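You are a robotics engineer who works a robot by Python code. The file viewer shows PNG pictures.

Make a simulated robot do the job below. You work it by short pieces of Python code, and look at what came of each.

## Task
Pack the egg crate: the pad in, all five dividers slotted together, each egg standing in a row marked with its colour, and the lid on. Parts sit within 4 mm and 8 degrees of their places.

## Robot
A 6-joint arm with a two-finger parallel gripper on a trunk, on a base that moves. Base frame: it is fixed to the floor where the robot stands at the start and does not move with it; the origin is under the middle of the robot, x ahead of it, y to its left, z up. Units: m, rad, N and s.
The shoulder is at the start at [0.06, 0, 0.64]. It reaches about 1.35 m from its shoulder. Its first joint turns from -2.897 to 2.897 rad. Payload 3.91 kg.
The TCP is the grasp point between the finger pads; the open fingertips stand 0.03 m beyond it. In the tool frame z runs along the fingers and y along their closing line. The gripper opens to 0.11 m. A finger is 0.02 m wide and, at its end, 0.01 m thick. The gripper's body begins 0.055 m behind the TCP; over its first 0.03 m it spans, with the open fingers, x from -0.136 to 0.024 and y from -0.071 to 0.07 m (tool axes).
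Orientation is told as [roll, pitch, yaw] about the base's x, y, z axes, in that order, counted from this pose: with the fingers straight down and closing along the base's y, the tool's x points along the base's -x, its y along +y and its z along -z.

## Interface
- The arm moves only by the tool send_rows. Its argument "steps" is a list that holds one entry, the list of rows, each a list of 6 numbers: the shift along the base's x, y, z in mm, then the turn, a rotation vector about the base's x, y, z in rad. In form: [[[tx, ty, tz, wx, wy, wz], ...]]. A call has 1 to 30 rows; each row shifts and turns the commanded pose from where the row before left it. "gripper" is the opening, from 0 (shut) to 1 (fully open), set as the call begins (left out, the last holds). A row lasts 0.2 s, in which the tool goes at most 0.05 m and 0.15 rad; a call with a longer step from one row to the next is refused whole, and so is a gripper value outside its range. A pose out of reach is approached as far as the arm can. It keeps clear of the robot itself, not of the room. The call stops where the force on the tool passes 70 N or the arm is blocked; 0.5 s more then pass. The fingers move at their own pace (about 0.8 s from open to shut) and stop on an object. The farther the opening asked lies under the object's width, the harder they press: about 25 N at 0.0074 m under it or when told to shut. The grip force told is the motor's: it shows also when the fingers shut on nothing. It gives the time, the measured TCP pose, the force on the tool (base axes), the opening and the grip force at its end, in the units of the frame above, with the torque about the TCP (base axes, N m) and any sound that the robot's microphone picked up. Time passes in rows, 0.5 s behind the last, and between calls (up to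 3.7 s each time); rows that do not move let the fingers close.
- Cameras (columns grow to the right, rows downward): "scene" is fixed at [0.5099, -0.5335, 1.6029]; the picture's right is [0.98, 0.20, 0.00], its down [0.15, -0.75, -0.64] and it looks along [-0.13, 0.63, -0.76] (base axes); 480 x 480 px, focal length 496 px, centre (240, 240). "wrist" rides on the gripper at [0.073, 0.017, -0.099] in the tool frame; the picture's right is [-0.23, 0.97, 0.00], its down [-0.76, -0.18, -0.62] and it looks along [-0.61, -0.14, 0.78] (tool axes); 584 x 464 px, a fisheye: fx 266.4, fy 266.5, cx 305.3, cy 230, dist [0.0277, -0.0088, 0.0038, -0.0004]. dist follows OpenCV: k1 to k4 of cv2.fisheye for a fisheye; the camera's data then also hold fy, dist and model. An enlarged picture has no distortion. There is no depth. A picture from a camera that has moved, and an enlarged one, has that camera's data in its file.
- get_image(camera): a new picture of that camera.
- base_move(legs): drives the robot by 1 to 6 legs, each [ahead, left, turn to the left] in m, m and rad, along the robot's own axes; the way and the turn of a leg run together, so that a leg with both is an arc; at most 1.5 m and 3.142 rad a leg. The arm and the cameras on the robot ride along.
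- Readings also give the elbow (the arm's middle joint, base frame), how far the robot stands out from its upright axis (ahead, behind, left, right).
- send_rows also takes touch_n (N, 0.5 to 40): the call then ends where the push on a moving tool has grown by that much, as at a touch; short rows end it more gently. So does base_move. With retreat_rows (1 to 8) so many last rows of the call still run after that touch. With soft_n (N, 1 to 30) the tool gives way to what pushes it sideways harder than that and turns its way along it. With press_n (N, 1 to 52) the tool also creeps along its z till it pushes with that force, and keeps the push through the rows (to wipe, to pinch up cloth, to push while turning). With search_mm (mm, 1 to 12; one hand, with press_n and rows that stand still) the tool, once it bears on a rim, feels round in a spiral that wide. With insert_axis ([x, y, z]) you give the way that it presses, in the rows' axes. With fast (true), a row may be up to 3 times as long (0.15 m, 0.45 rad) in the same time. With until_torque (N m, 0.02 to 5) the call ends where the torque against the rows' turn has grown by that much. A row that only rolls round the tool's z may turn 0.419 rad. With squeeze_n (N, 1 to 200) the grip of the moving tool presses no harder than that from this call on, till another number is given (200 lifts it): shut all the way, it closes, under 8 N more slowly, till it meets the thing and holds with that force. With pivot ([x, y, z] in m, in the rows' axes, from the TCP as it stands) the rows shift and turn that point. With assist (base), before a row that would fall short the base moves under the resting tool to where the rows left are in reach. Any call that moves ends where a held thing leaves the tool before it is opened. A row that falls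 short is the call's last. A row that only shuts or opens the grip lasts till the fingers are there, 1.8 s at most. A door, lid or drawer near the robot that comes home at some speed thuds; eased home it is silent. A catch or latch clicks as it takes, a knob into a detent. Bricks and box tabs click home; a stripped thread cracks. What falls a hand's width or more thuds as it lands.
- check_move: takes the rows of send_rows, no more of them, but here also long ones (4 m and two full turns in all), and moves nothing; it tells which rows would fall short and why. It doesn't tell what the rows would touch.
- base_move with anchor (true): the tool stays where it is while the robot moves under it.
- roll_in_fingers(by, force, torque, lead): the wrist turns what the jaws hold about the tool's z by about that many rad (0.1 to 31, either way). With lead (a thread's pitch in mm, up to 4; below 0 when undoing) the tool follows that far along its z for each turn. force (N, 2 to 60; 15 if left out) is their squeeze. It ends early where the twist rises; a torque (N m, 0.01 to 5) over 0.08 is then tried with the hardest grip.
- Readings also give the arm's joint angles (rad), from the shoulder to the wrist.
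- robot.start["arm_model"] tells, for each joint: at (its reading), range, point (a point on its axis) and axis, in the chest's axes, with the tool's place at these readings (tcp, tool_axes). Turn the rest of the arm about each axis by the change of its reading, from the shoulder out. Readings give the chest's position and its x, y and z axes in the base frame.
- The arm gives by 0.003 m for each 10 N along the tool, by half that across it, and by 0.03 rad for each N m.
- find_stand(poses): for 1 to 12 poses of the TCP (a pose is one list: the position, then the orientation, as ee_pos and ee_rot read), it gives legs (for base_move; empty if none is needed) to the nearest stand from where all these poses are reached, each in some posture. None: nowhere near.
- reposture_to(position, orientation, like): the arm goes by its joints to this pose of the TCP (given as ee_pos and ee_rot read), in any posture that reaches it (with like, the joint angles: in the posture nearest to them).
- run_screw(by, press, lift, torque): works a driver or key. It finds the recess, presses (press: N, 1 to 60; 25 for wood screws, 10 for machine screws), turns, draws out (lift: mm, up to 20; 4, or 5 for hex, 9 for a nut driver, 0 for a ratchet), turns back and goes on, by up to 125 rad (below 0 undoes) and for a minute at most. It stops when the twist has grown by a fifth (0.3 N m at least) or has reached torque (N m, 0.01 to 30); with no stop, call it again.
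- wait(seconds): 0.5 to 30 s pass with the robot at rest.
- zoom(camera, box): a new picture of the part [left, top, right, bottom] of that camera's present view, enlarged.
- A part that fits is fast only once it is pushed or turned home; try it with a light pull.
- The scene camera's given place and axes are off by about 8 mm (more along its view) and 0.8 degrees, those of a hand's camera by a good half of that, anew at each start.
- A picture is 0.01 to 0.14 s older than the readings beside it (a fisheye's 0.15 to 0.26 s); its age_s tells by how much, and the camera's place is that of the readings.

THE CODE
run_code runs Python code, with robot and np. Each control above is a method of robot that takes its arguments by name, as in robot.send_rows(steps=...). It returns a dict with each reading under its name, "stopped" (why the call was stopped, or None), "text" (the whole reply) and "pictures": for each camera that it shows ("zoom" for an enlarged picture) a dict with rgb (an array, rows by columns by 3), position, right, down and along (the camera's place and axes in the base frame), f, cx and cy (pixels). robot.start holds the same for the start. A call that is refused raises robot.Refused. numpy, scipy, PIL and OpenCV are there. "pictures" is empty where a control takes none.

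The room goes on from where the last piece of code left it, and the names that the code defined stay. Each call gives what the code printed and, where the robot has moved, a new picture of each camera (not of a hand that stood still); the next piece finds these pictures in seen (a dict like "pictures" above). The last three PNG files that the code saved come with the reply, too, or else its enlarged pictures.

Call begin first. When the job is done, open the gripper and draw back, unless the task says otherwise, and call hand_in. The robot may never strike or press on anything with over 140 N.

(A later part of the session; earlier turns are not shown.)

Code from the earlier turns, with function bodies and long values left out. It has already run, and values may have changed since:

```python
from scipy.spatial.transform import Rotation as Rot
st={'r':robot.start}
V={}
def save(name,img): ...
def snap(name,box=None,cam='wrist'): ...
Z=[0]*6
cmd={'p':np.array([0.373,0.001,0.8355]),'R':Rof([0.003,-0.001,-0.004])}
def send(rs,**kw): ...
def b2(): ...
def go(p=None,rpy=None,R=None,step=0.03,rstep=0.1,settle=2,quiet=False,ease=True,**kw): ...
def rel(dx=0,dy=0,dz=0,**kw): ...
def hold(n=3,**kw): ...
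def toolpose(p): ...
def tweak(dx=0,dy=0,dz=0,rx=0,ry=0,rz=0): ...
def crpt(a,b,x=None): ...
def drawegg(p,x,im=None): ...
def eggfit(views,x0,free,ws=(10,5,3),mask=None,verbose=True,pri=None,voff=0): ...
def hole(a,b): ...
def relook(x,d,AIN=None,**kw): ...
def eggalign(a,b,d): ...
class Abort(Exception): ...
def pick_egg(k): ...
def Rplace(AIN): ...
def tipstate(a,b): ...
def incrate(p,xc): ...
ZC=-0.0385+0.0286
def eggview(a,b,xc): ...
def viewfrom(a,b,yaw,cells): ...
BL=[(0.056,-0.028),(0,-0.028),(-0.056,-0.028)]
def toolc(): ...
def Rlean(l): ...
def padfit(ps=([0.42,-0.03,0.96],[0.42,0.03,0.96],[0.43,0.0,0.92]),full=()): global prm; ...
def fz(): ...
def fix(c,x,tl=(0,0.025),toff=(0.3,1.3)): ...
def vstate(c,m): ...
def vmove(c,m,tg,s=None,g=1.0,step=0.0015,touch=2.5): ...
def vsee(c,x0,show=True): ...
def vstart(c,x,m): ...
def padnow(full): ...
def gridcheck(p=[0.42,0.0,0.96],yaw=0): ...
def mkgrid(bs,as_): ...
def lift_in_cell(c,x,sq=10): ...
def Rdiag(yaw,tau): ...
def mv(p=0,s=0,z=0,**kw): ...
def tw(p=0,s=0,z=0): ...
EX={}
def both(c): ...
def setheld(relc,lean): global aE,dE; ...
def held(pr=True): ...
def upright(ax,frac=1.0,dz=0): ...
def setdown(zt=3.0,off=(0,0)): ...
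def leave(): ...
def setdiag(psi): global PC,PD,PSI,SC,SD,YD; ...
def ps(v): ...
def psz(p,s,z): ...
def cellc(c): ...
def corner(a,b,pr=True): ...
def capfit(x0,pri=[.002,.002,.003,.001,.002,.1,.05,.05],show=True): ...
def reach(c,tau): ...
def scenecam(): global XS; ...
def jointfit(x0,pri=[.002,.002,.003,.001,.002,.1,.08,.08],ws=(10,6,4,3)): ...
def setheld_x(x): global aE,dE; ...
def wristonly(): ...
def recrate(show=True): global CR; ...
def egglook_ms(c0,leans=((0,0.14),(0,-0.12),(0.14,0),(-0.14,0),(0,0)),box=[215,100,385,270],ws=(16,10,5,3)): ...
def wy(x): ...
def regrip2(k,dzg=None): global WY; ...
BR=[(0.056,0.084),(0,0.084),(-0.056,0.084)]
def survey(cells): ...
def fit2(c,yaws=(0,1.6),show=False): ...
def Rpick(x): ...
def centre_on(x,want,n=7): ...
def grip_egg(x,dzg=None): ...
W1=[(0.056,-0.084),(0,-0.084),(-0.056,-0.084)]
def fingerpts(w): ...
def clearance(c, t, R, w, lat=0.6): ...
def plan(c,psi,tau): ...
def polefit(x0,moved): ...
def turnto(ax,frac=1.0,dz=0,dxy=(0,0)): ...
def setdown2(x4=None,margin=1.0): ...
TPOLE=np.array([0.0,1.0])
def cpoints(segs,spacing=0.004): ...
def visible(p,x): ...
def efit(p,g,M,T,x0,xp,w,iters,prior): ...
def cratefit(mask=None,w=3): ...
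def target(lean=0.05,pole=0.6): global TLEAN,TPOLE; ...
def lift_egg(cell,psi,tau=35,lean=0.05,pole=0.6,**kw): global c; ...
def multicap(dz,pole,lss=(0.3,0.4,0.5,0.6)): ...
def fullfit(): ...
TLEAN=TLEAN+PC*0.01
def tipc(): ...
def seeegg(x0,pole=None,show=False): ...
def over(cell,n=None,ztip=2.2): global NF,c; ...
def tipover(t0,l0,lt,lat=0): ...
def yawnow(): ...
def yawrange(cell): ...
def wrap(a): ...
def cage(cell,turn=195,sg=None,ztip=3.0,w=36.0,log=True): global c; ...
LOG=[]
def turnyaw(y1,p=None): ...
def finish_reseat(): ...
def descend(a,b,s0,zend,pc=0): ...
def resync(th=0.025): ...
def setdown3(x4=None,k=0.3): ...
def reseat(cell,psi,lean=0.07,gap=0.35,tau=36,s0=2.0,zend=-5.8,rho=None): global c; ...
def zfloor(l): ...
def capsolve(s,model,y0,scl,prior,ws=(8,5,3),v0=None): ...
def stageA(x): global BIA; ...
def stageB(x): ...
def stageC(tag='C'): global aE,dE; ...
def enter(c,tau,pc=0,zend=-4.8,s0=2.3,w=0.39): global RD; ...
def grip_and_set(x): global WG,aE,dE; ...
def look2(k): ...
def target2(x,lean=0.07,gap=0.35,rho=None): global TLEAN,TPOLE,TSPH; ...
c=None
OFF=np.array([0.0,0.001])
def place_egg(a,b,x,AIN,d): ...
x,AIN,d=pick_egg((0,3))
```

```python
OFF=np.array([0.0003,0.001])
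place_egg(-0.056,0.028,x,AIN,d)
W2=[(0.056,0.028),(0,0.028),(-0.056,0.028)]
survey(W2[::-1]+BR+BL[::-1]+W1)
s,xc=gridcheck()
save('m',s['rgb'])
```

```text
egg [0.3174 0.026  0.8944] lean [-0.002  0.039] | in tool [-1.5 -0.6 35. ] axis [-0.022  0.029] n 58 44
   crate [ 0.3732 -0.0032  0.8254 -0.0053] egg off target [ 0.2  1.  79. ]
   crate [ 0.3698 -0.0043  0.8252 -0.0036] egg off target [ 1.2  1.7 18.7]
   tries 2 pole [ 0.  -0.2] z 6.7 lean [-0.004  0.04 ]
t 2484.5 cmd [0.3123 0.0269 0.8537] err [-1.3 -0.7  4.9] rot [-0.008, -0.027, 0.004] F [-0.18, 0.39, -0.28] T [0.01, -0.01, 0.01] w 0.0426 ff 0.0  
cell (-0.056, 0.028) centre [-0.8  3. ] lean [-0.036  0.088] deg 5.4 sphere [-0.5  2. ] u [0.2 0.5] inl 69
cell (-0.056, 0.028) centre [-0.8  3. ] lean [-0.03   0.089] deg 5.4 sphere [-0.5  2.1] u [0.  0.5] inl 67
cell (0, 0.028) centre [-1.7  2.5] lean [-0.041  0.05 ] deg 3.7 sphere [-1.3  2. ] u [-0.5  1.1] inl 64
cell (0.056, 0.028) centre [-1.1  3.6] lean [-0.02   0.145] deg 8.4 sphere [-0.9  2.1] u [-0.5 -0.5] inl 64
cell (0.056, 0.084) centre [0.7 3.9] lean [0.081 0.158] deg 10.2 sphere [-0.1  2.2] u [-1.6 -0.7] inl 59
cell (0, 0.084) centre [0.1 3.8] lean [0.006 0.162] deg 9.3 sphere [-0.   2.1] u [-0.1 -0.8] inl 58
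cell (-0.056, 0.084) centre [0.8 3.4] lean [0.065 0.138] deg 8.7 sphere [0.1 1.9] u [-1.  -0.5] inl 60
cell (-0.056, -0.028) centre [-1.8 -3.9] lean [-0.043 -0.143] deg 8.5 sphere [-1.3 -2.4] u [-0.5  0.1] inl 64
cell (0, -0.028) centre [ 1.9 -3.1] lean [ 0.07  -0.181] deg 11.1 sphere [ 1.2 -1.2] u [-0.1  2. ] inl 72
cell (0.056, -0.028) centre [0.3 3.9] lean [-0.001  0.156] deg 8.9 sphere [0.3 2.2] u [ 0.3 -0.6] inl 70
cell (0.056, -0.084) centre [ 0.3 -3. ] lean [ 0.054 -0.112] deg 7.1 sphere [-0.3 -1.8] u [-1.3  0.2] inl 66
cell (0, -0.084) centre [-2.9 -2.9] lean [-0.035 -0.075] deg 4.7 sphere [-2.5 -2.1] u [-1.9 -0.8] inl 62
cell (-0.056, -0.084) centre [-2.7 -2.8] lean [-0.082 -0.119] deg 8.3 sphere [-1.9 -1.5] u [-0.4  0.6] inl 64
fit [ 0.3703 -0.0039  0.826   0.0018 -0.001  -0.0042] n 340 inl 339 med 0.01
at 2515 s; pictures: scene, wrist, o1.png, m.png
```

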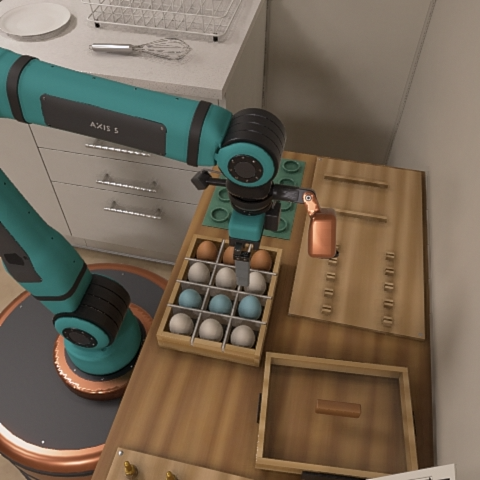

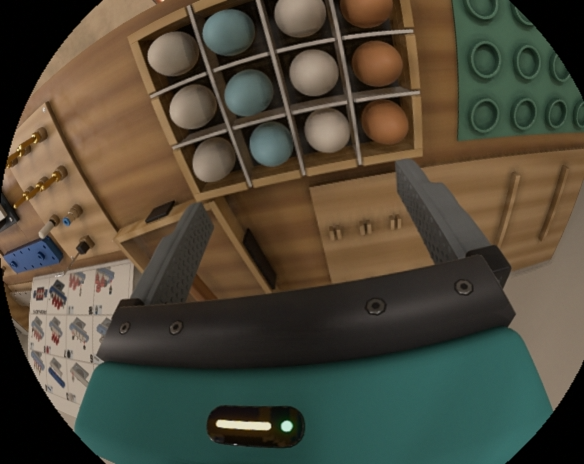

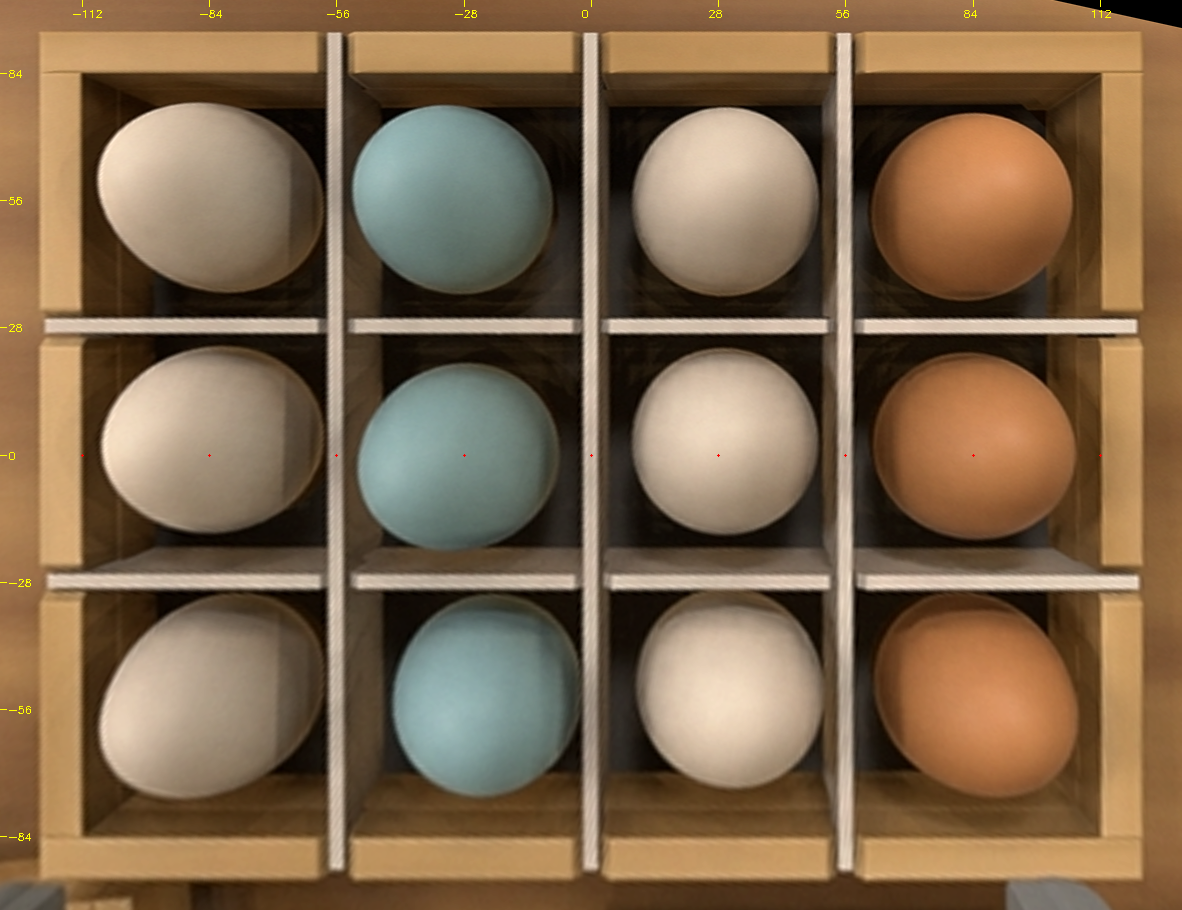

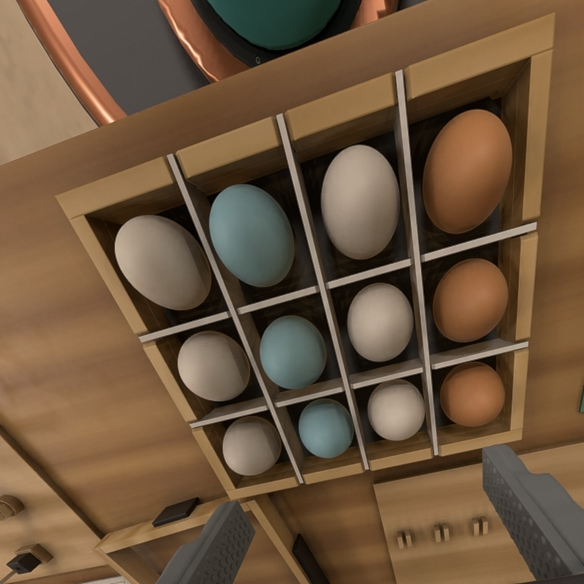

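```python
YLEAN=0.048;YSPH=np.array([0.0,1.75])
def target4():
    global TLEAN,TPOLE,TSPH
    TLEAN=np.array([0.0,YLEAN]);TSPH=YSPH.copy();TPOLE=TSPH-18*TLEAN
def fullfit4(sp=0.0006,sl=0.04,ws=(8,5,3)):
    e,ax=held(False)
    s=incrate(snap('z',[225,110,375,240]),corner.xc);x0=held.x.copy()
    x4,n,ni=eggfit([(s,2)],x0,[0,1,2,6,7],ws=ws,verbose=False,pri=[sp,sp,sp,.001,.002,.1,sl,sl])
    print('   full: shift p,s,z',np.round(np.r_[ps(x4[:2]-x0[:2]),x4[2]-x0[2]]*1000,2),'lean change p,s',np.round(ps(x4[6:]-x0[6:]),3),'inl',ni,n)
    fullfit4.im=drawegg(s,x4);fullfit4.x0=x0;fullfit4.ni=ni;return x4
def lift4(x,zl=16):
    global WG,dE,aE
    send([Z]*6,gripper=0.0,squeeze_n=6.5);b2();WG=w=st['r']['grip_width']
    q=corner(*cellc(c));x1=stageB(x);setheld_x(x1)
    r=mv(0,0,4.5,step=0.0015,ease=False,settle=2,quiet=True)
    e,ax=held()
    if st['r']['grip_width']<w-0.0007 or st['r']['grip_width']<0.0364: raise Abort('slid')
    r=turnto(ax,0.5,dz=9-e[2]);e,ax=held(False)
    if r['stopped']: raise Abort('touch in turn')
    if st['r']['grip_width']<w-0.0007 or st['r']['grip_width']<0.0364: raise Abort('slid')
    r=turnto(ax,1.0,dz=zl-e[2],dxy=(TPOLE+26*TLEAN-e[:2])*0.7);e,ax=held()
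    if r['stopped']: raise Abort('touch in turn')
    x4=fullfit4();save('m',np.hstack([stageB.im,fullfit4.im]));return x4
def enter4(cell,psi,tau=34,s0=2.7,zend=-6.0):
    global c
    c=cell;setdiag(psi);target4();x=EX[c];sec=ps(x[:2]+0.005*x[6:]-cellc(c))*1000
    print('section',np.round(sec,1),'lean',np.round(ps(x[6:]),2))
    turnyaw(psi)
    q=enter(c,np.radians(tau),pc=sec[0]*0.8,s0=s0,zend=zend,w=0.386)
    if q[2]>-5.2: raise Abort('shallow')
look2(BL[1])
enter4(BL[1],3*np.pi/4)
x4=lift4(EX[c])
```

```text
cell (0, -0.028) centre [ 1.9 -3.3] lean [ 0.067 -0.175] deg 10.7 sphere [ 1.2 -1.5] u [0.  1.6] inl 136
section [2.  4.8] lean [0.08 0.17]
   corner p,s,z [ 4.8 -0.2 34.7] crate [ 0.371  -0.0028  0.8261 -0.0029]
   A bias p,z [-0.32  0.21] (25, 31)
   in [2.5 2.5 2.7] (346, 399) 
   in [ 0.9  3.  -1.5] (336, 373) 
   in [ 1.1  2.9 -2.6] (315, 368) 
   in [-0.1  2.9 -3.6] (307, 363) 
   in [-1.2  2.  -4.6] (299, 354) 
   in [-0.5  3.  -4.3] (305, 361) 
   in [-0.1  2.3 -5.5] (308, 352) STOP
t 2547.2 cmd [ 0.3804 -0.0393  0.8498] err [-2.3  0.6  1.1] rot [0.006, -0.609, 2.354] F [-1.22, -0.36, 0.81] T [0.0, 0.06, 0.01] w 0.0375 ff 6.5  
   corner p,s,z [-0.5  2.3 -5. ] crate [ 0.3711 -0.0027  0.8253 -0.0027]
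   B sphere [-0.65  2.18] was [0.34 2.22] lean [0.019 0.2  ] was [0.076 0.171] (30, 31)
   held: centre xy [ 3.3 -2.8] z 2.9 lean [ 0.125 -0.155] pole [-0.3  1.6] corner [ 0.1  2.6 -1.7]
Traceback (most recent call last):
  File "code199", line 33, in <module>
    x4=lift4(EX[c])
  File "code199", line 17, in lift4
    if st['r']['grip_width']<w-0.0007 or st['r']['grip_width']<0.0364: raise Abort('slid')
                                                                       ^^^^^^^^^^^^^^^^^^^
Abort: slid
at 2548 s; pictures: scene, wrist, 3246_zoom.png, 3259_zoom.png, 3277_zoom.png
```

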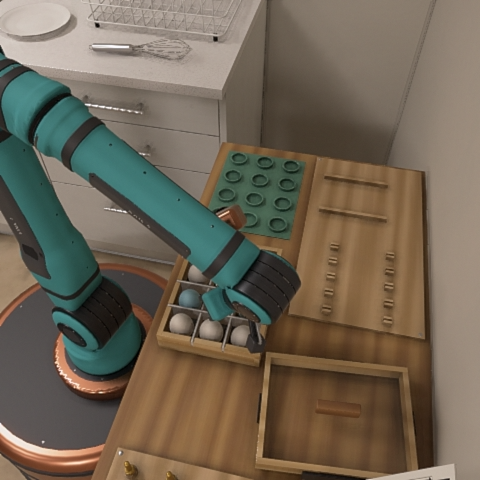

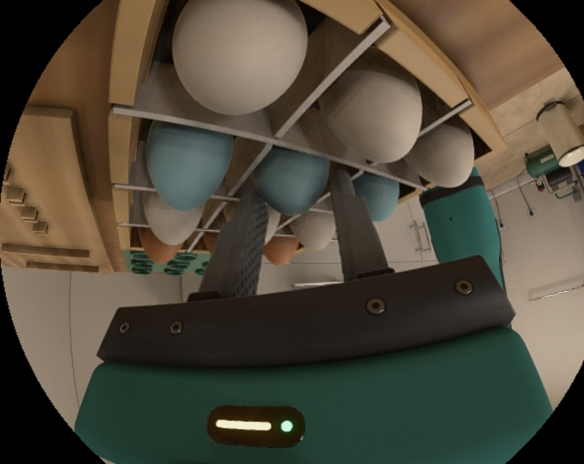

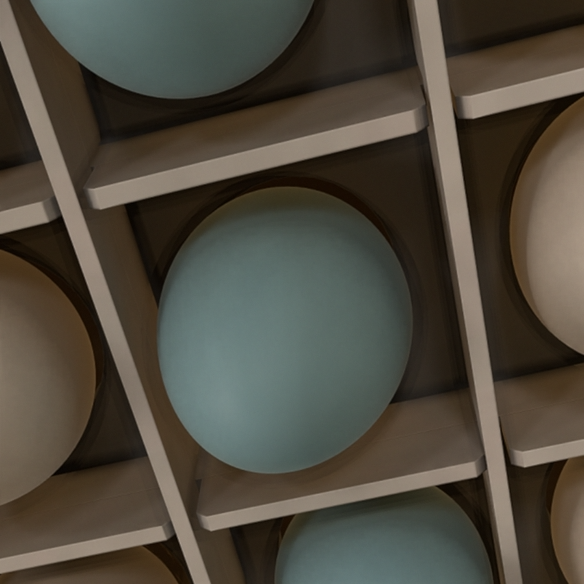

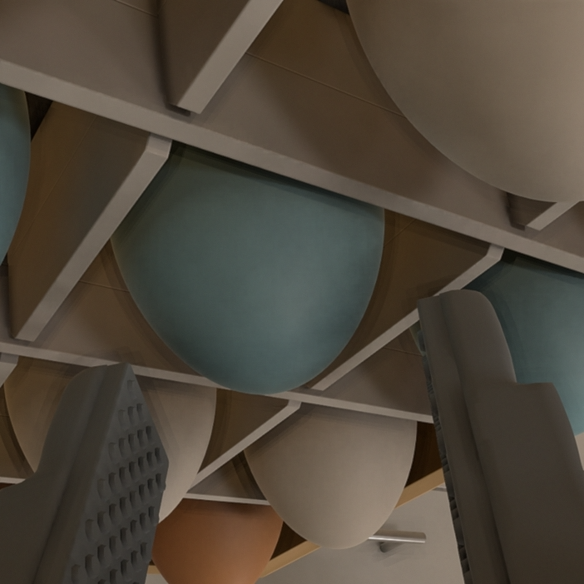

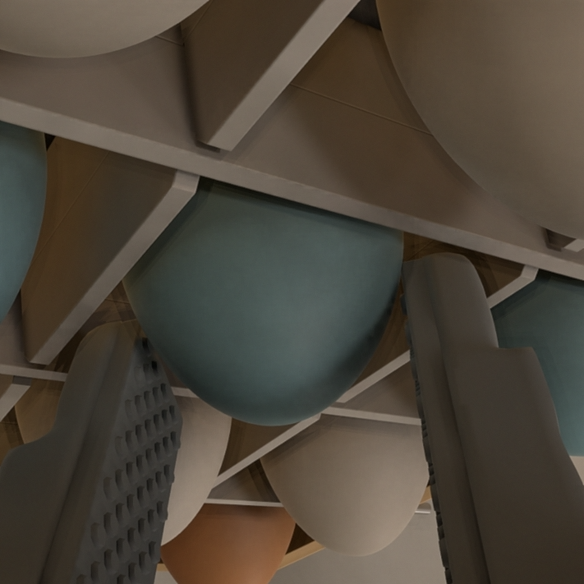

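```python
r=robot.wait(seconds=0.6)
print(r['text'])
print(cmd)
import inspect
p=robot.get_image(camera='wrist')
from PIL import Image
Image.fromarray(p['pictures']['wrist']['rgb']).resize((1168,928),Image.LANCZOS).save('w.png')
p=robot.get_image(camera='scene')
Image.fromarray(p['pictures']['scene']['rgb']).resize((960,960),Image.LANCZOS).save('s.png')
```

```text
t: 2549.0
ee_pos: [0.3778, -0.0376, 0.8549]
ee_rot: [0.005, -0.608, 2.354]
contact_force: [-0.7, -0.7, -0.1]
mean force: [-0.08, -0.11, -0.73]
wrist_torque: [0.01, -0.01, -0.01]
grip_width: 0.0367
finger_force: 4.9
joint angles: [0.293, -0.236, 0.0, 2.267, 0.272, 1.655, -2.702]
elbow: [-0.0292, 0.026, 1.2295]
robot x, y, heading: [-0.0027, 0.0018, -0.001]
stands out: [0.526, 0.305, 0.305, 0.305]
chest position: [0.0603, 0.0008, 0.638]
chest axes: [[1.0, 0.0, -0.0017], [0.0, 1.0, 0.0002], [0.0017, -0.0002, 1.0]]
{'p': array([ 0.3804, -0.0393,  0.8543]), 'R': array([[ 0.5837, -0.7102, -0.3937],
       [-0.5887, -0.704 ,  0.3971],
       [-0.5592, -0.    , -0.829 ]])}
at 2549 s; pictures: scene, wrist, w.png, s.png
```

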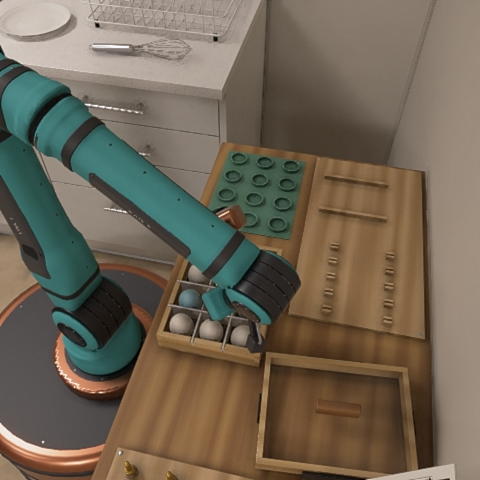

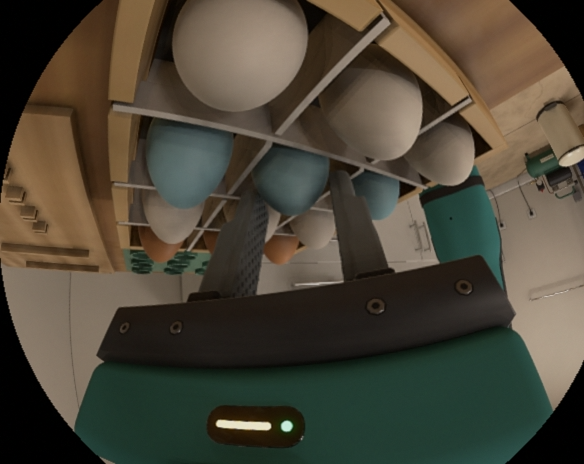

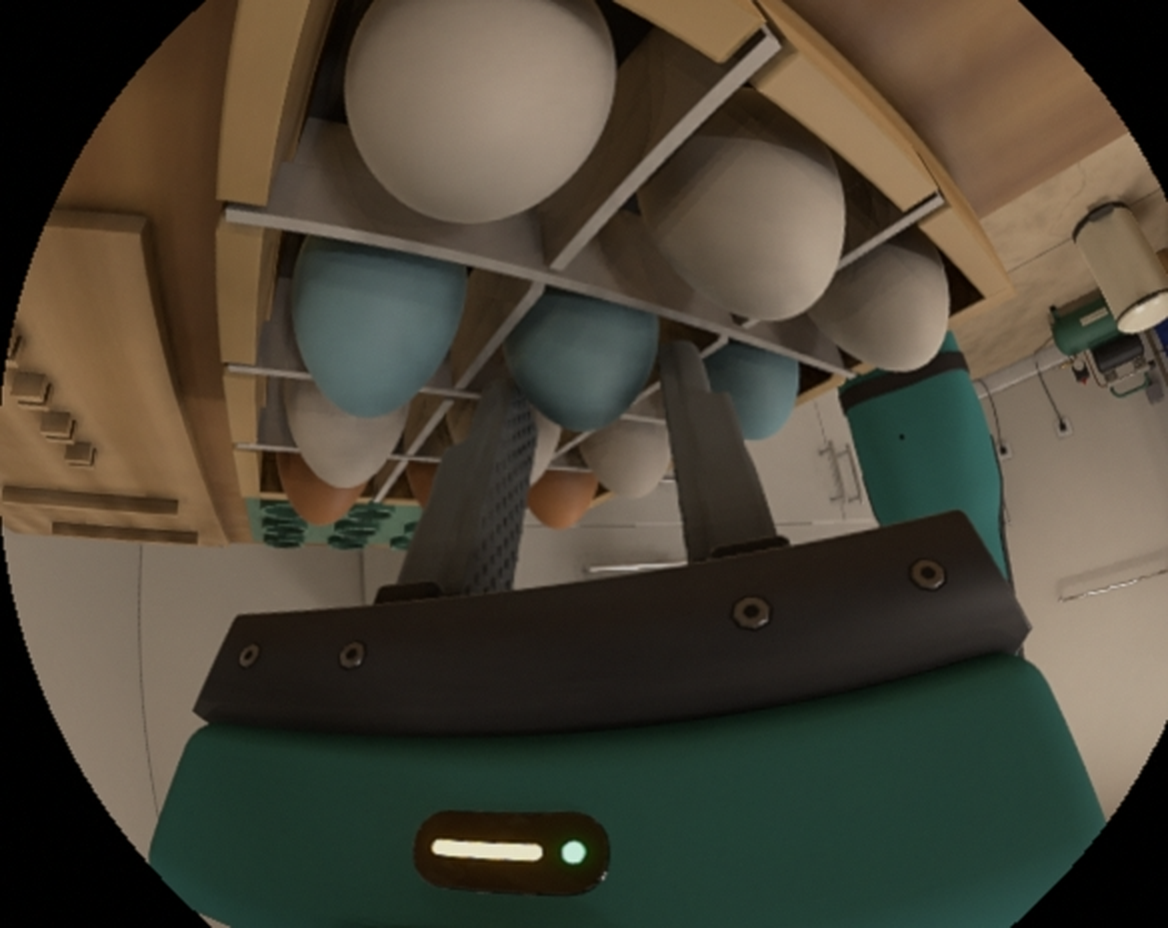

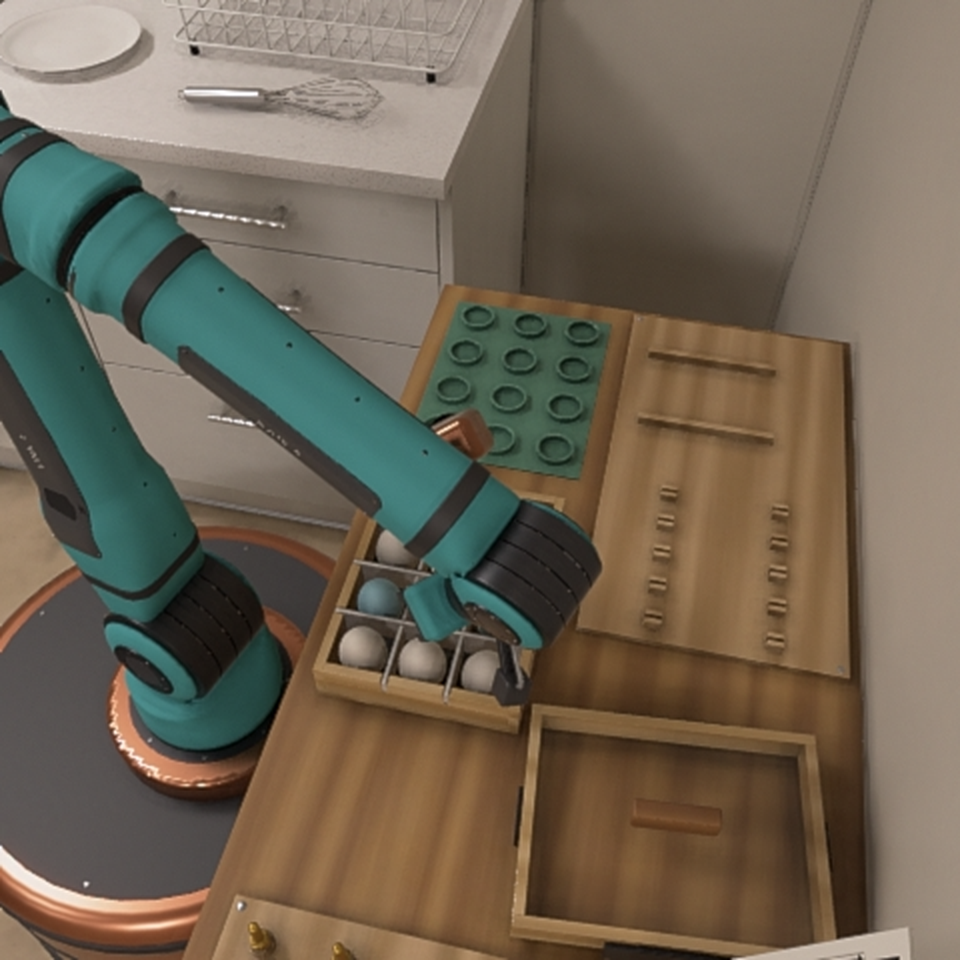

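```python
hold(1);b2()
e,ax=held()
d_,a_=stageC()
x4=fullfit4(sp=0.001,sl=0.08,ws=(10,6,4,3))
print(x4)
save('m',np.hstack([stageC.im,fullfit4.im]))
```

```text
t 2549.2 cmd [ 0.3804 -0.0393  0.8543] err [-2.6  1.7  0.6] rot [0.005, -0.608, 2.354] F [-0.04, -0.85, -0.57] T [0.0, 0.02, 0.02] w 0.0367 ff 4.5  
t 2549.2 cmd [ 0.3804 -0.0393  0.8543] err [-2.6  1.7  0.6] rot [0.005, -0.608, 2.354] F [-0.04, -0.85, -0.57] T [0.0, 0.02, 0.02] w 0.0367 ff 4.5  
   held: centre xy [ 3.  -2.1] z 3.6 lean [ 0.125 -0.154] pole [-0.6  2.3] corner [-0.1  1.9 -1.1]
   C in-hand change of lean p,s [-0.027 -0.05 ] slip 1.51 (11, 32)
   full: shift p,s,z [-0.03  0.95 -0.57] lean change p,s [-0.034  0.004] inl 36 40
[ 0.0034 -0.0314 -0.0069  0.0211  0.0287  0.165   0.1524 -0.1334]
at 2549 s; pictures: scene, wrist, m.png
```

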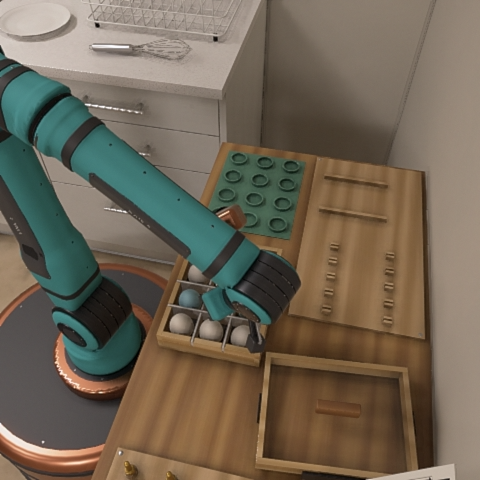

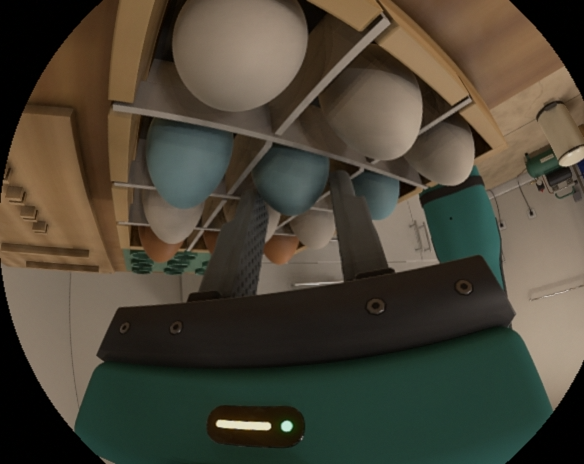

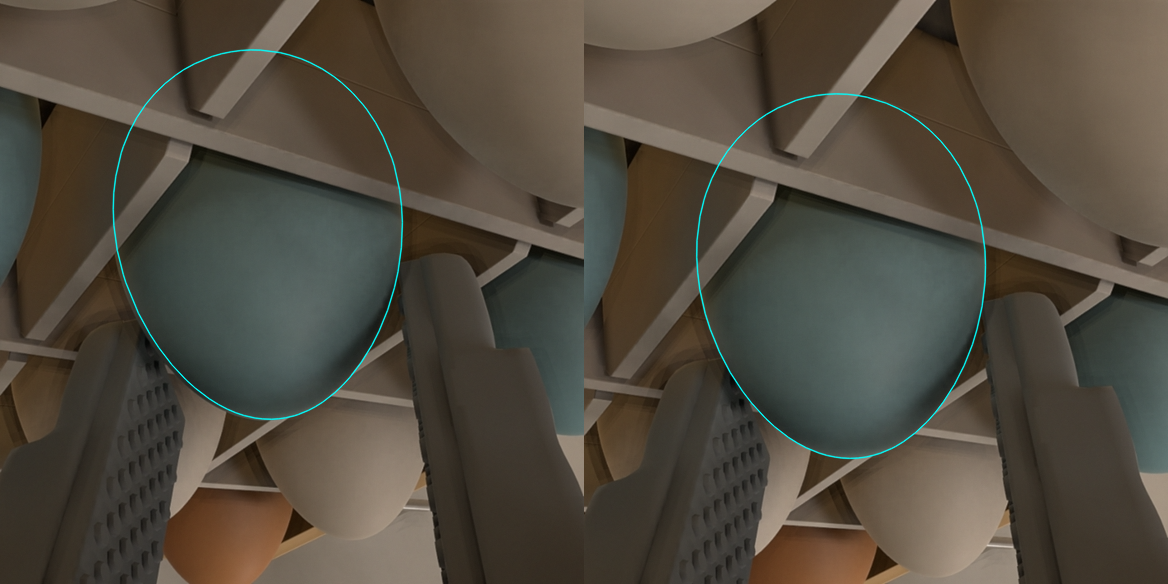

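```python
setheld_x(x4);WG=st['r']['grip_width'];e,ax=held()
r=turnto(ax,0.5,dz=7-e[2],dxy=(TPOLE+26*TLEAN-e[:2])*0.4);e,ax=held();print(r['stopped'],st['r']['grip_width'])
if not r['stopped'] and st['r']['grip_width']>0.0360:
    r=turnto(ax,1.0,dz=10-e[2],dxy=(TPOLE+26*TLEAN-e[:2])*0.7);e,ax=held();print(r['stopped'],st['r']['grip_width'])
x4=fullfit4(sp=0.001,sl=0.06,ws=(10,6,4,3));save('m',fullfit4.im);print(x4)
```

```text
held: centre xy [ 3.7 -2.8] z 3.0 lean [ 0.151 -0.133] pole [-0.6  1. ] corner [-0.2  1.9 -1.1]
   held: centre xy [ 2.7 -0.4] z 6.6 lean [ 0.077 -0.047] pole [0.5 0.9] corner [-1.2 -1.1  2.2]
None 0.0366
   held: centre xy [1.5 1.8] z 10.8 lean [-0.006  0.053] pole [1.7 0.3] corner [-2.  -4.2  5.9]
None 0.0366
   full: shift p,s,z [-0.05  0.21  0.32] lean change p,s [0.015 0.026] inl 58 68
[ 0.0014 -0.0269  0.0012  0.0211  0.0287  0.165   0.0026  0.0235]
at 2553 s; pictures: scene, wrist, m.png
```

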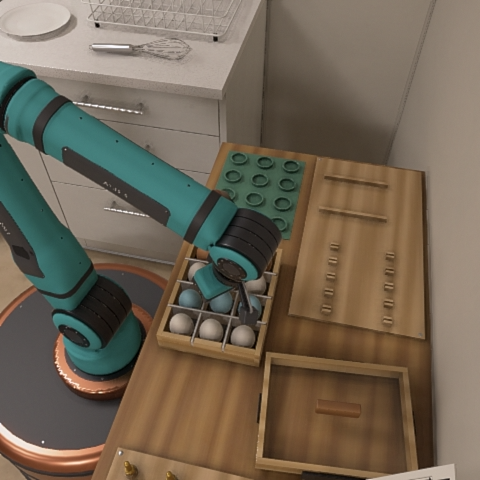

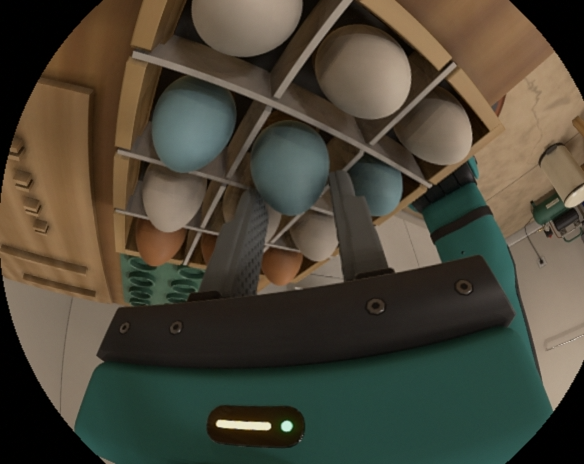

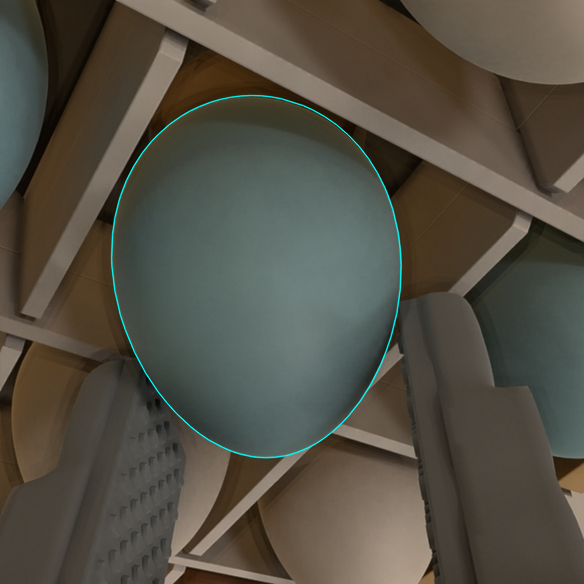

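```python
xm=held.x+0.8*(x4-held.x);setheld_x(xm);e,ax=held()
r=turnto(ax,1.0,dz=6-e[2],dxy=(TSPH+10.5*TLEAN-e[:2])*0.7);e,ax=held();print(r['stopped'],st['r']['grip_width'])
setdown3(None)
finish_reseat()
look2(c)
```

```text
held: centre xy [1.7 1.7] z 11.0 lean [0.001 0.029] pole [1.6 0.9] corner [-2.  -4.2  5.8]
   held: centre xy [0.2 2.2] z 5.7 lean [-0.001  0.046] pole [0.3 0.9] corner [-1.3 -5.6  0.4]
None 0.0366
   zt 6.5 gap 1.3 (0, 0.028)
   tries 0 off p,s [-0.1  0.2] z 5.7 lean [-0.031 -0.033]
t 2554.8 cmd [ 0.3703 -0.0278  0.857 ] err [-0.8  0.4  1.9] rot [0.039, -0.35, 2.346] F [0.42, -0.22, -0.08] T [0.03, 0.03, 0.02] w 0.0398 ff 0.1  
   after opening the hand had moved [-0.3  0.7] 0.1
cell (0, -0.028) centre [-0.7  3.1] lean [-0.055  0.065] deg 4.9 sphere [-0.1  2.4] u [0.9 1.2] inl 65
RESULT (0, -0.028) aimed pole [-0.7 -0.1] lean [-0.031 -0.033] z 5.7 -> pole [-1.3  0. ] lean [-0.007 -0.085]
cell (0, -0.028) centre [-0.7  3. ] lean [-0.065  0.083] deg 6.1 sphere [-0.   2.1] u [1.1 0.6] inl 136
at 2573 s; pictures: scene, wrist, 3312_zoom.png, 3315_zoom.png, 3318_zoom.png
```

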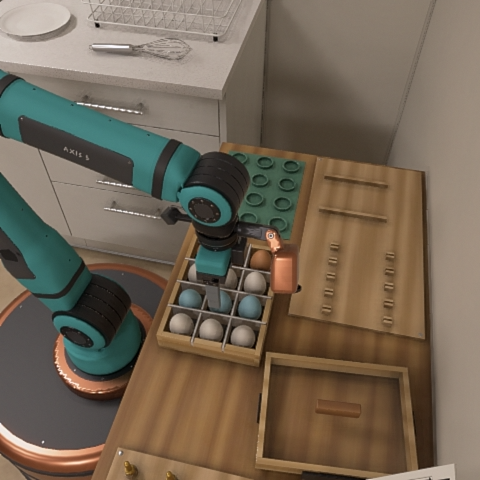

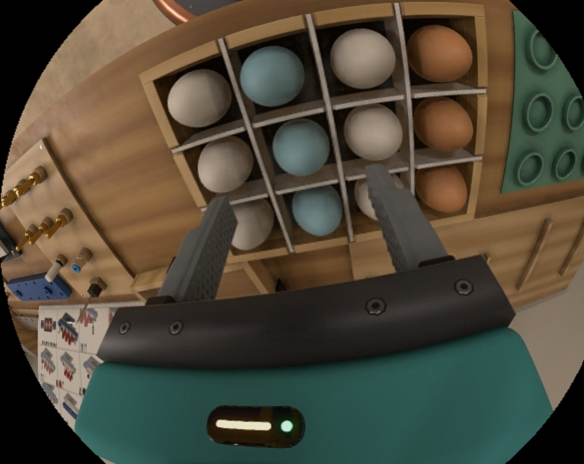

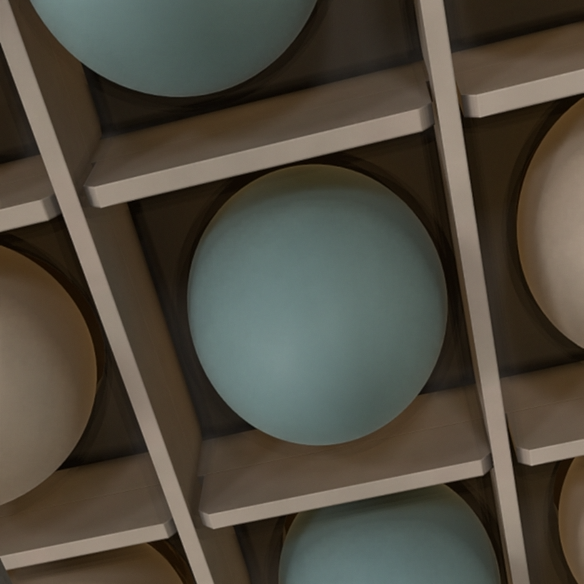

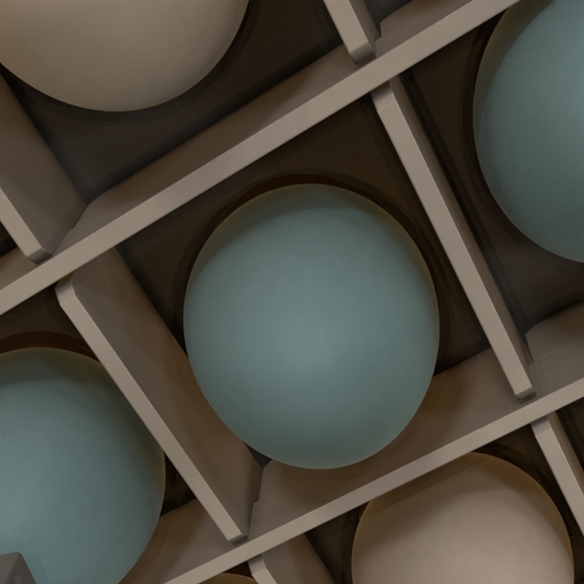

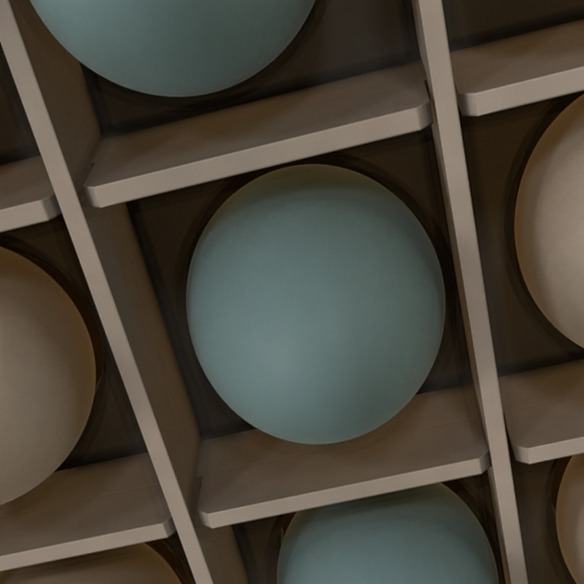

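```python
for l in LOG: print(l[0],round(np.degrees(l[1])),np.round(l[2][0],1),np.round(l[2][1],3),round(l[2][2],1),'->',np.round(l[3],1),np.round(l[4],3))
for k in BR+W2+BL+W1:
    x=EX[k];print(k,np.round((x[:2]-k)*1000,1),np.round(x[6:],3),round(np.degrees(np.hypot(*x[6:])),1))
```

```text
(0, -0.084) 135 [-0.1  0.6] [-0.029  0.051] 5.0 -> [-0.4 -0.6] [0.131 0.133]
(0, -0.028) 135 [-0.2  0.3] [-0.002  0.072] 3.7 -> [-0.4 -1.5] [0.034 0.181]
(-0.056, -0.084) 45 [-0.2  1. ] [-0.002  0.059] 3.5 -> [0.8 0.6] [-0.074  0.096]
(-0.056, -0.028) 45 [-0.3  1.2] [0.001 0.056] 2.5 -> [0.5 1.1] [-0.048  0.12 ]
(0.056, -0.028) -135 [-0.2  0.5] [0.001 0.054] 5.7 -> [ 0.7 -0. ] [-0.098  0.103]
(0.056, 0.084) 45 [-0.7  1.3] [0.022 0.046] 4.7 -> [0.1 1.4] [ 0.055 -0.157]
(0.056, -0.084) 45 [-0.2  0.5] [0.004 0.06 ] 5.4 -> [0.4 0.3] [-0.012  0.081]
(0, -0.084) 45 [-0.9  0.8] [0.024 0.068] 6.2 -> [0.3 2. ] [-0.019  0.083]
(0, -0.028) 135 [-1.   1.1] [0.034 0.059] 2.2 -> [-1.2 -1.1] [0.078 0.176]
(0, -0.028) 135 [-0.7 -0.1] [-0.031 -0.033] 5.7 -> [-1.3  0. ] [-0.007 -0.085]
(0.056, 0.084) [-0.1  3.5] [0.081 0.158] 10.2
(0, 0.084) [-0.8  3.2] [0.006 0.162] 9.3
(-0.056, 0.084) [-0.1  2.5] [0.065 0.138] 8.7
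(0.056, 0.028) [-1.7  3.3] [-0.02   0.145] 8.4
(0, 0.028) [-2.3  1.9] [-0.041  0.05 ] 3.7
(-0.056, 0.028) [-1.4  2.1] [-0.03   0.089] 5.4
(0.056, -0.028) [-0.   3.6] [-0.001  0.156] 8.9
(0, -0.028) [-1.   2.3] [-0.065  0.083] 6.1
(-0.056, -0.028) [-2.1 -4.8] [-0.043 -0.143] 8.5
(0.056, -0.084) [ 0.3 -3.3] [ 0.054 -0.112] 7.1
(0, -0.084) [-2.8 -3.5] [-0.035 -0.075] 4.7
(-0.056, -0.084) [-2.7 -3.7] [-0.082 -0.119] 8.3
at 2573 s; pictures: none, as the robot has not moved
```

```python
def part5(x):
    global WG
    send([Z]*6,gripper=0.0,squeeze_n=6.5);b2();WG=w=st['r']['grip_width']
    q=corner(*cellc(c));x1=stageB(x);setheld_x(x1)
    r=mv(0,0,4.5,step=0.0015,ease=False,settle=3,quiet=True)
    e,ax=held();print('   w',w,st['r']['grip_width'],st['r'].get('mean force'))
    if st['r']['grip_width']<0.0361: raise Abort('slid')
    r=turnto(ax,0.5,dz=8-e[2],dxy=(TPOLE+26*TLEAN-e[:2])*0.4);e,ax=held(False)
    if r['stopped']: raise Abort('touch in turn')
    if st['r']['grip_width']<0.0360: raise Abort('slid')
    r=turnto(ax,1.0,dz=12-e[2],dxy=(TPOLE+26*TLEAN-e[:2])*0.7);e,ax=held()
    if r['stopped']: raise Abort('touch in turn')
    if st['r']['grip_width']<0.0360: raise Abort('slid')
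    x4=fullfit4(sp=0.001,sl=0.06,ws=(10,6,4,3));save('m',np.hstack([stageB.im,fullfit4.im]))
    if fullfit4.ni<40: raise Abort('poor fit')
    part6(x4)
def part6(x4):
    xm=held.x+0.8*(x4-held.x);setheld_x(xm);e,ax=held()
    w=st['r']['grip_width']
    r=turnto(ax,1.0,dz=6-e[2],dxy=(TSPH+10.5*TLEAN-e[:2])*0.7);e,ax=held();print('  ',r['stopped'],st['r']['grip_width'])
    if r['stopped']: raise Abort('touch in lowering')
    setdown3(None);finish_reseat();look2(c)
for k in [BR[0],BR[1],BR[2],W2[0],BL[0],BL[2],W1[0],W1[1],W1[2]]:
    for psi in (45,135,-45,-135):
        print(k,psi,plan(k,np.radians(psi),np.radians(34)))
```

```text
(0.056, 0.084) 45 (array([ 2.9, -2.4]), array([ 0.05, -0.17]), array([-1.2, 10.5]), (0.056, 0.028), 'every row is in reach')
(0.056, 0.084) 135 (array([-2.4, -2.9]), array([-0.17, -0.05]), array([-1.2,  7.5]), (0.056, 0.028), 'every row is in reach')
(0.056, 0.084) -45 (array([2.4, 2.9]), array([0.17, 0.05]), array([-1.2,  5.5]), (0.056, 0.028), 'every row is in reach')
(0.056, 0.084) -135 (array([-2.9,  2.4]), array([-0.05,  0.17]), array([-1.2,  7.9]), (0.056, 0.028), 'every row is in reach')
(0, 0.084) 45 (array([ 3. , -1.8]), array([ 0.11, -0.12]), array([0. , 9.5]), (-0.056, 0.084), 'every row is in reach')
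(0, 0.084) 135 (array([-1.8, -3. ]), array([-0.12, -0.11]), array([0. , 8.9]), (0, 0.028), 'every row is in reach')
(0, 0.084) -45 (array([1.8, 3. ]), array([0.12, 0.11]), array([0. , 7.1]), (0, 0.028), 'every row is in reach')
(0, 0.084) -135 (array([-3. ,  1.8]), array([-0.11,  0.12]), array([0. , 8.1]), (-0.056, 0.084), 'every row is in reach')
(-0.056, 0.084) 45 (array([ 1.2, -2.4]), array([ 0.05, -0.14]), array([-1.2, 10.6]), (-0.056, 0.028), 'every row is in reach')
(-0.056, 0.084) 135 (array([-2.4, -1.2]), array([-0.14, -0.05]), array([-1.2,  9.3]), (-0.056, 0.028), 'every row is in reach')
(-0.056, 0.084) -45 (array([2.4, 1.2]), array([0.14, 0.05]), array([-1.2,  7.3]), (-0.056, 0.028), 'every row is in reach')
(-0.056, 0.084) -135 (array([-1.2,  2.4]), array([-0.05,  0.14]), array([-1.2,  8.3]), (-0.056, 0.028), 'every row is in reach')
(0.056, 0.028) 45 (array([ 4.5, -1.1]), array([ 0.12, -0.09]), array([0. , 8.8]), (0.056, -0.028), 'every row is in reach')
(0.056, 0.028) 135 (array([-1.1, -4.5]), array([-0.09, -0.12]), array([0., 8.]), (0.056, -0.028), 'every row is in reach')
(0.056, 0.028) -45 (array([1.1, 4.5]), array([0.09, 0.12]), array([0. , 5.5]), (0.056, -0.028), 'every row is in reach')
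(0.056, 0.028) -135 (array([-4.5,  1.1]), array([-0.12,  0.09]), array([0. , 6.2]), (0.056, -0.028), 'every row is in reach')
(0.056, -0.028) 45 (array([ 3.5, -2.6]), array([ 0.11, -0.11]), array([ 0. , 11.5]), (0, -0.028), 'every row is in reach')
(0.056, -0.028) 135 (array([-2.6, -3.5]), array([-0.11, -0.11]), array([ 0., 12.]), (0, -0.028), 'every row is in reach')
(0.056, -0.028) -45 (array([2.6, 3.5]), array([0.11, 0.11]), array([ 0. , 12.4]), (0.056, -0.084), 'every row is in reach')
(0.056, -0.028) -135 (array([-3.5,  2.6]), array([-0.11,  0.11]), array([0. , 9.9]), (0, -0.028), 'every row is in reach')
(-0.056, -0.028) 45 (array([-2.7,  5.1]), array([-0.07,  0.13]), array([ 0. , 10.1]), (0, -0.028), 'every row is in reach')
(-0.056, -0.028) 135 (array([5.1, 2.7]), array([0.13, 0.07]), array([0. , 9.1]), (0, -0.028), 'every row is in reach')
(-0.056, -0.028) -45 (array([-5.1, -2.7]), array([-0.13, -0.07]), array([0. , 7.6]), (0, -0.028), 'every row is in reach')
(-0.056, -0.028) -135 (array([ 2.7, -5.1]), array([ 0.07, -0.13]), array([ 0. , 12.5]), (0, -0.028), 'every row is in reach')
(0.056, -0.084) 45 (array([-2.3,  2.4]), array([-0.12,  0.04]), array([-1.2, 13. ]), (0.056, -0.028), 'every row is in reach')
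(0.056, -0.084) 135 (array([2.4, 2.3]), array([0.04, 0.12]), array([-1.2, 11.2]), (0, -0.084), 'every row is in reach')
(0.056, -0.084) -45 (array([-2.4, -2.3]), array([-0.04, -0.12]), array([-1.2, 12.5]), (0, -0.084), 'every row is in reach')
(0.056, -0.084) -135 (array([ 2.3, -2.4]), array([ 0.12, -0.04]), array([-1.2, 13.7]), (0, -0.084), 'every row is in reach')
(0, -0.084) 45 (array([-0.2,  4.5]), array([-0.03,  0.08]), array([0. , 8.6]), (0.056, -0.084), 'every row is in reach')
(0, -0.084) 135 (array([4.5, 0.2]), array([0.08, 0.03]), array([ 0. , 10.7]), (-0.056, -0.084), 'every row is in reach')
(0, -0.084) -45 (array([-4.5, -0.2]), array([-0.08, -0.03]), array([ 0. , 11.2]), (0.056, -0.084), 'every row is in reach')
(0, -0.084) -135 (array([ 0.2, -4.5]), array([ 0.03, -0.08]), array([ 0. , 10.3]), (0.056, -0.084), 'every row is in reach')
(-0.056, -0.084) 45 (array([-0.8,  4.4]), array([-0.03,  0.14]), array([-1.2,  4.5]), (-0.056, -0.028), 'every row is in reach')
(-0.056, -0.084) 135 (array([4.4, 0.8]), array([0.14, 0.03]), array([-1.2,  6.4]), (-0.056, -0.028), 'every row is in reach')
(-0.056, -0.084) -45 (array([-4.4, -0.8]), array([-0.14, -0.03]), array([-1.2,  9.1]), (0, -0.084), 'every row is in reach')
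(-0.056, -0.084) -135 (array([ 0.8, -4.4]), array([ 0.03, -0.14]), array([-1.2,  6.9]), (-0.056, -0.028), 'every row is in reach')
at 2573 s; pictures: scene, wrist
```

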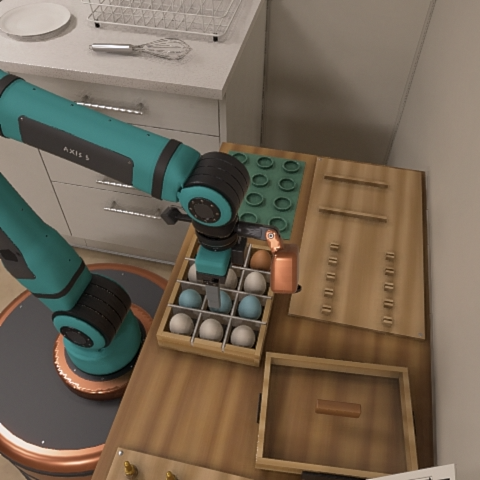

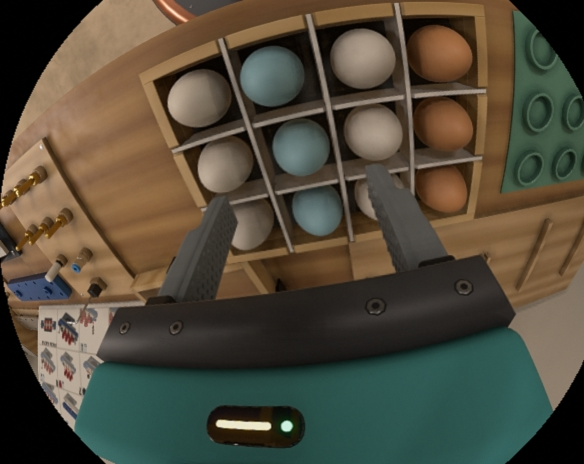

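```python
enter4(BR[0],np.radians(-135))
part5(EX[c])
```

```text
section [-2.9  2.4] lean [-0.05  0.17]
   corner p,s,z [-4.5  0.4 33. ] crate [ 0.3695 -0.0024  0.8256 -0.0029]
   A bias p,z [0.4  0.18] (23, 27)
   in [-3.4  2.7  2.1] (246, 293) 
   in [-1.1  2.1 -2.4] (230, 273) 
   in [-0.9  2.9 -2.3] (225, 270) 
   in [ 0.3  1.9 -4.1] (221, 263) 
   in [-0.2  1.9 -5.2] (211, 257) 
   in [-0.6  3.1 -6.5] (209, 260) 
t 2592.9 cmd [0.4386 0.0884 0.8475] err [-2.6  0.4  3.4] rot [0.003, -0.608, -2.359] F [-0.06, 0.01, 0.11] T [0.03, 0.01, 0.01] w 0.0378 ff 6.5  
   corner p,s,z [-0.5  2.5 -6.1] crate [ 0.3693 -0.0028  0.8267 -0.0057]
   B sphere [-0.19  1.5 ] was [-1.34  1.34] lean [0.   0.17] was [-0.055  0.169] (18, 31)
   held: centre xy [4.1 3.4] z 3.9 lean [0.121 0.116] pole [0.6 0.1] corner [ 0.   5.2 -2. ]
   w 0.0378 0.0378 [-0.19, 0.1, -0.7]
   held: centre xy [0.4 3. ] z 11.9 lean [-0.002  0.048] pole [0.4 1.6] corner [-2.4  1.7  6.1]
   full: shift p,s,z [ 0.16 -0.64 -0.04] lean change p,s [-0.022  0.035] inl 52 71
   held: centre xy [0.1 2.5] z 11.9 lean [0.006 0.08 ] pole [-0.1  0.2] corner [-2.4  1.7  6.1]
   held: centre xy [-0.1  1.9] z 7.1 lean [-0.003  0.049] pole [0.  0.5] corner [-2.   1.1  1.4]
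   None 0.0378
   zt 4.1 gap 4.6 (0, 0.084)
   tries 7 off p,s [-0.3 -0. ] z 4.2 lean [-0.037  0.032]
t 2605.5 cmd [0.43   0.0857 0.8522] err [-2.6  0.5  3.6] rot [0.029, -0.448, -2.368] F [-0.32, 0.13, -0.4] T [0.01, -0.02, -0.01] w 0.0415 ff 0.1  
   after opening the hand had moved [-0.1 -0.1] 0.1
cell (0.056, 0.084) centre [-0.7  3.6] lean [-0.022  0.137] deg 8.0 sphere [-0.4  2.2] u [-0.  -0.3] inl 59
RESULT (0.056, 0.084) aimed pole [-0.6  0.5] lean [-0.037  0.032] z 4.2 -> pole [ 0.5 -0.4] lean [-0.113  0.081]
cell (0.056, 0.084) centre [-0.6  3.4] lean [-0.016  0.137] deg 7.9 sphere [-0.4  2. ] u [-0.1 -0.5] inl 130
at 2623 s; pictures: scene, wrist, m.png
```

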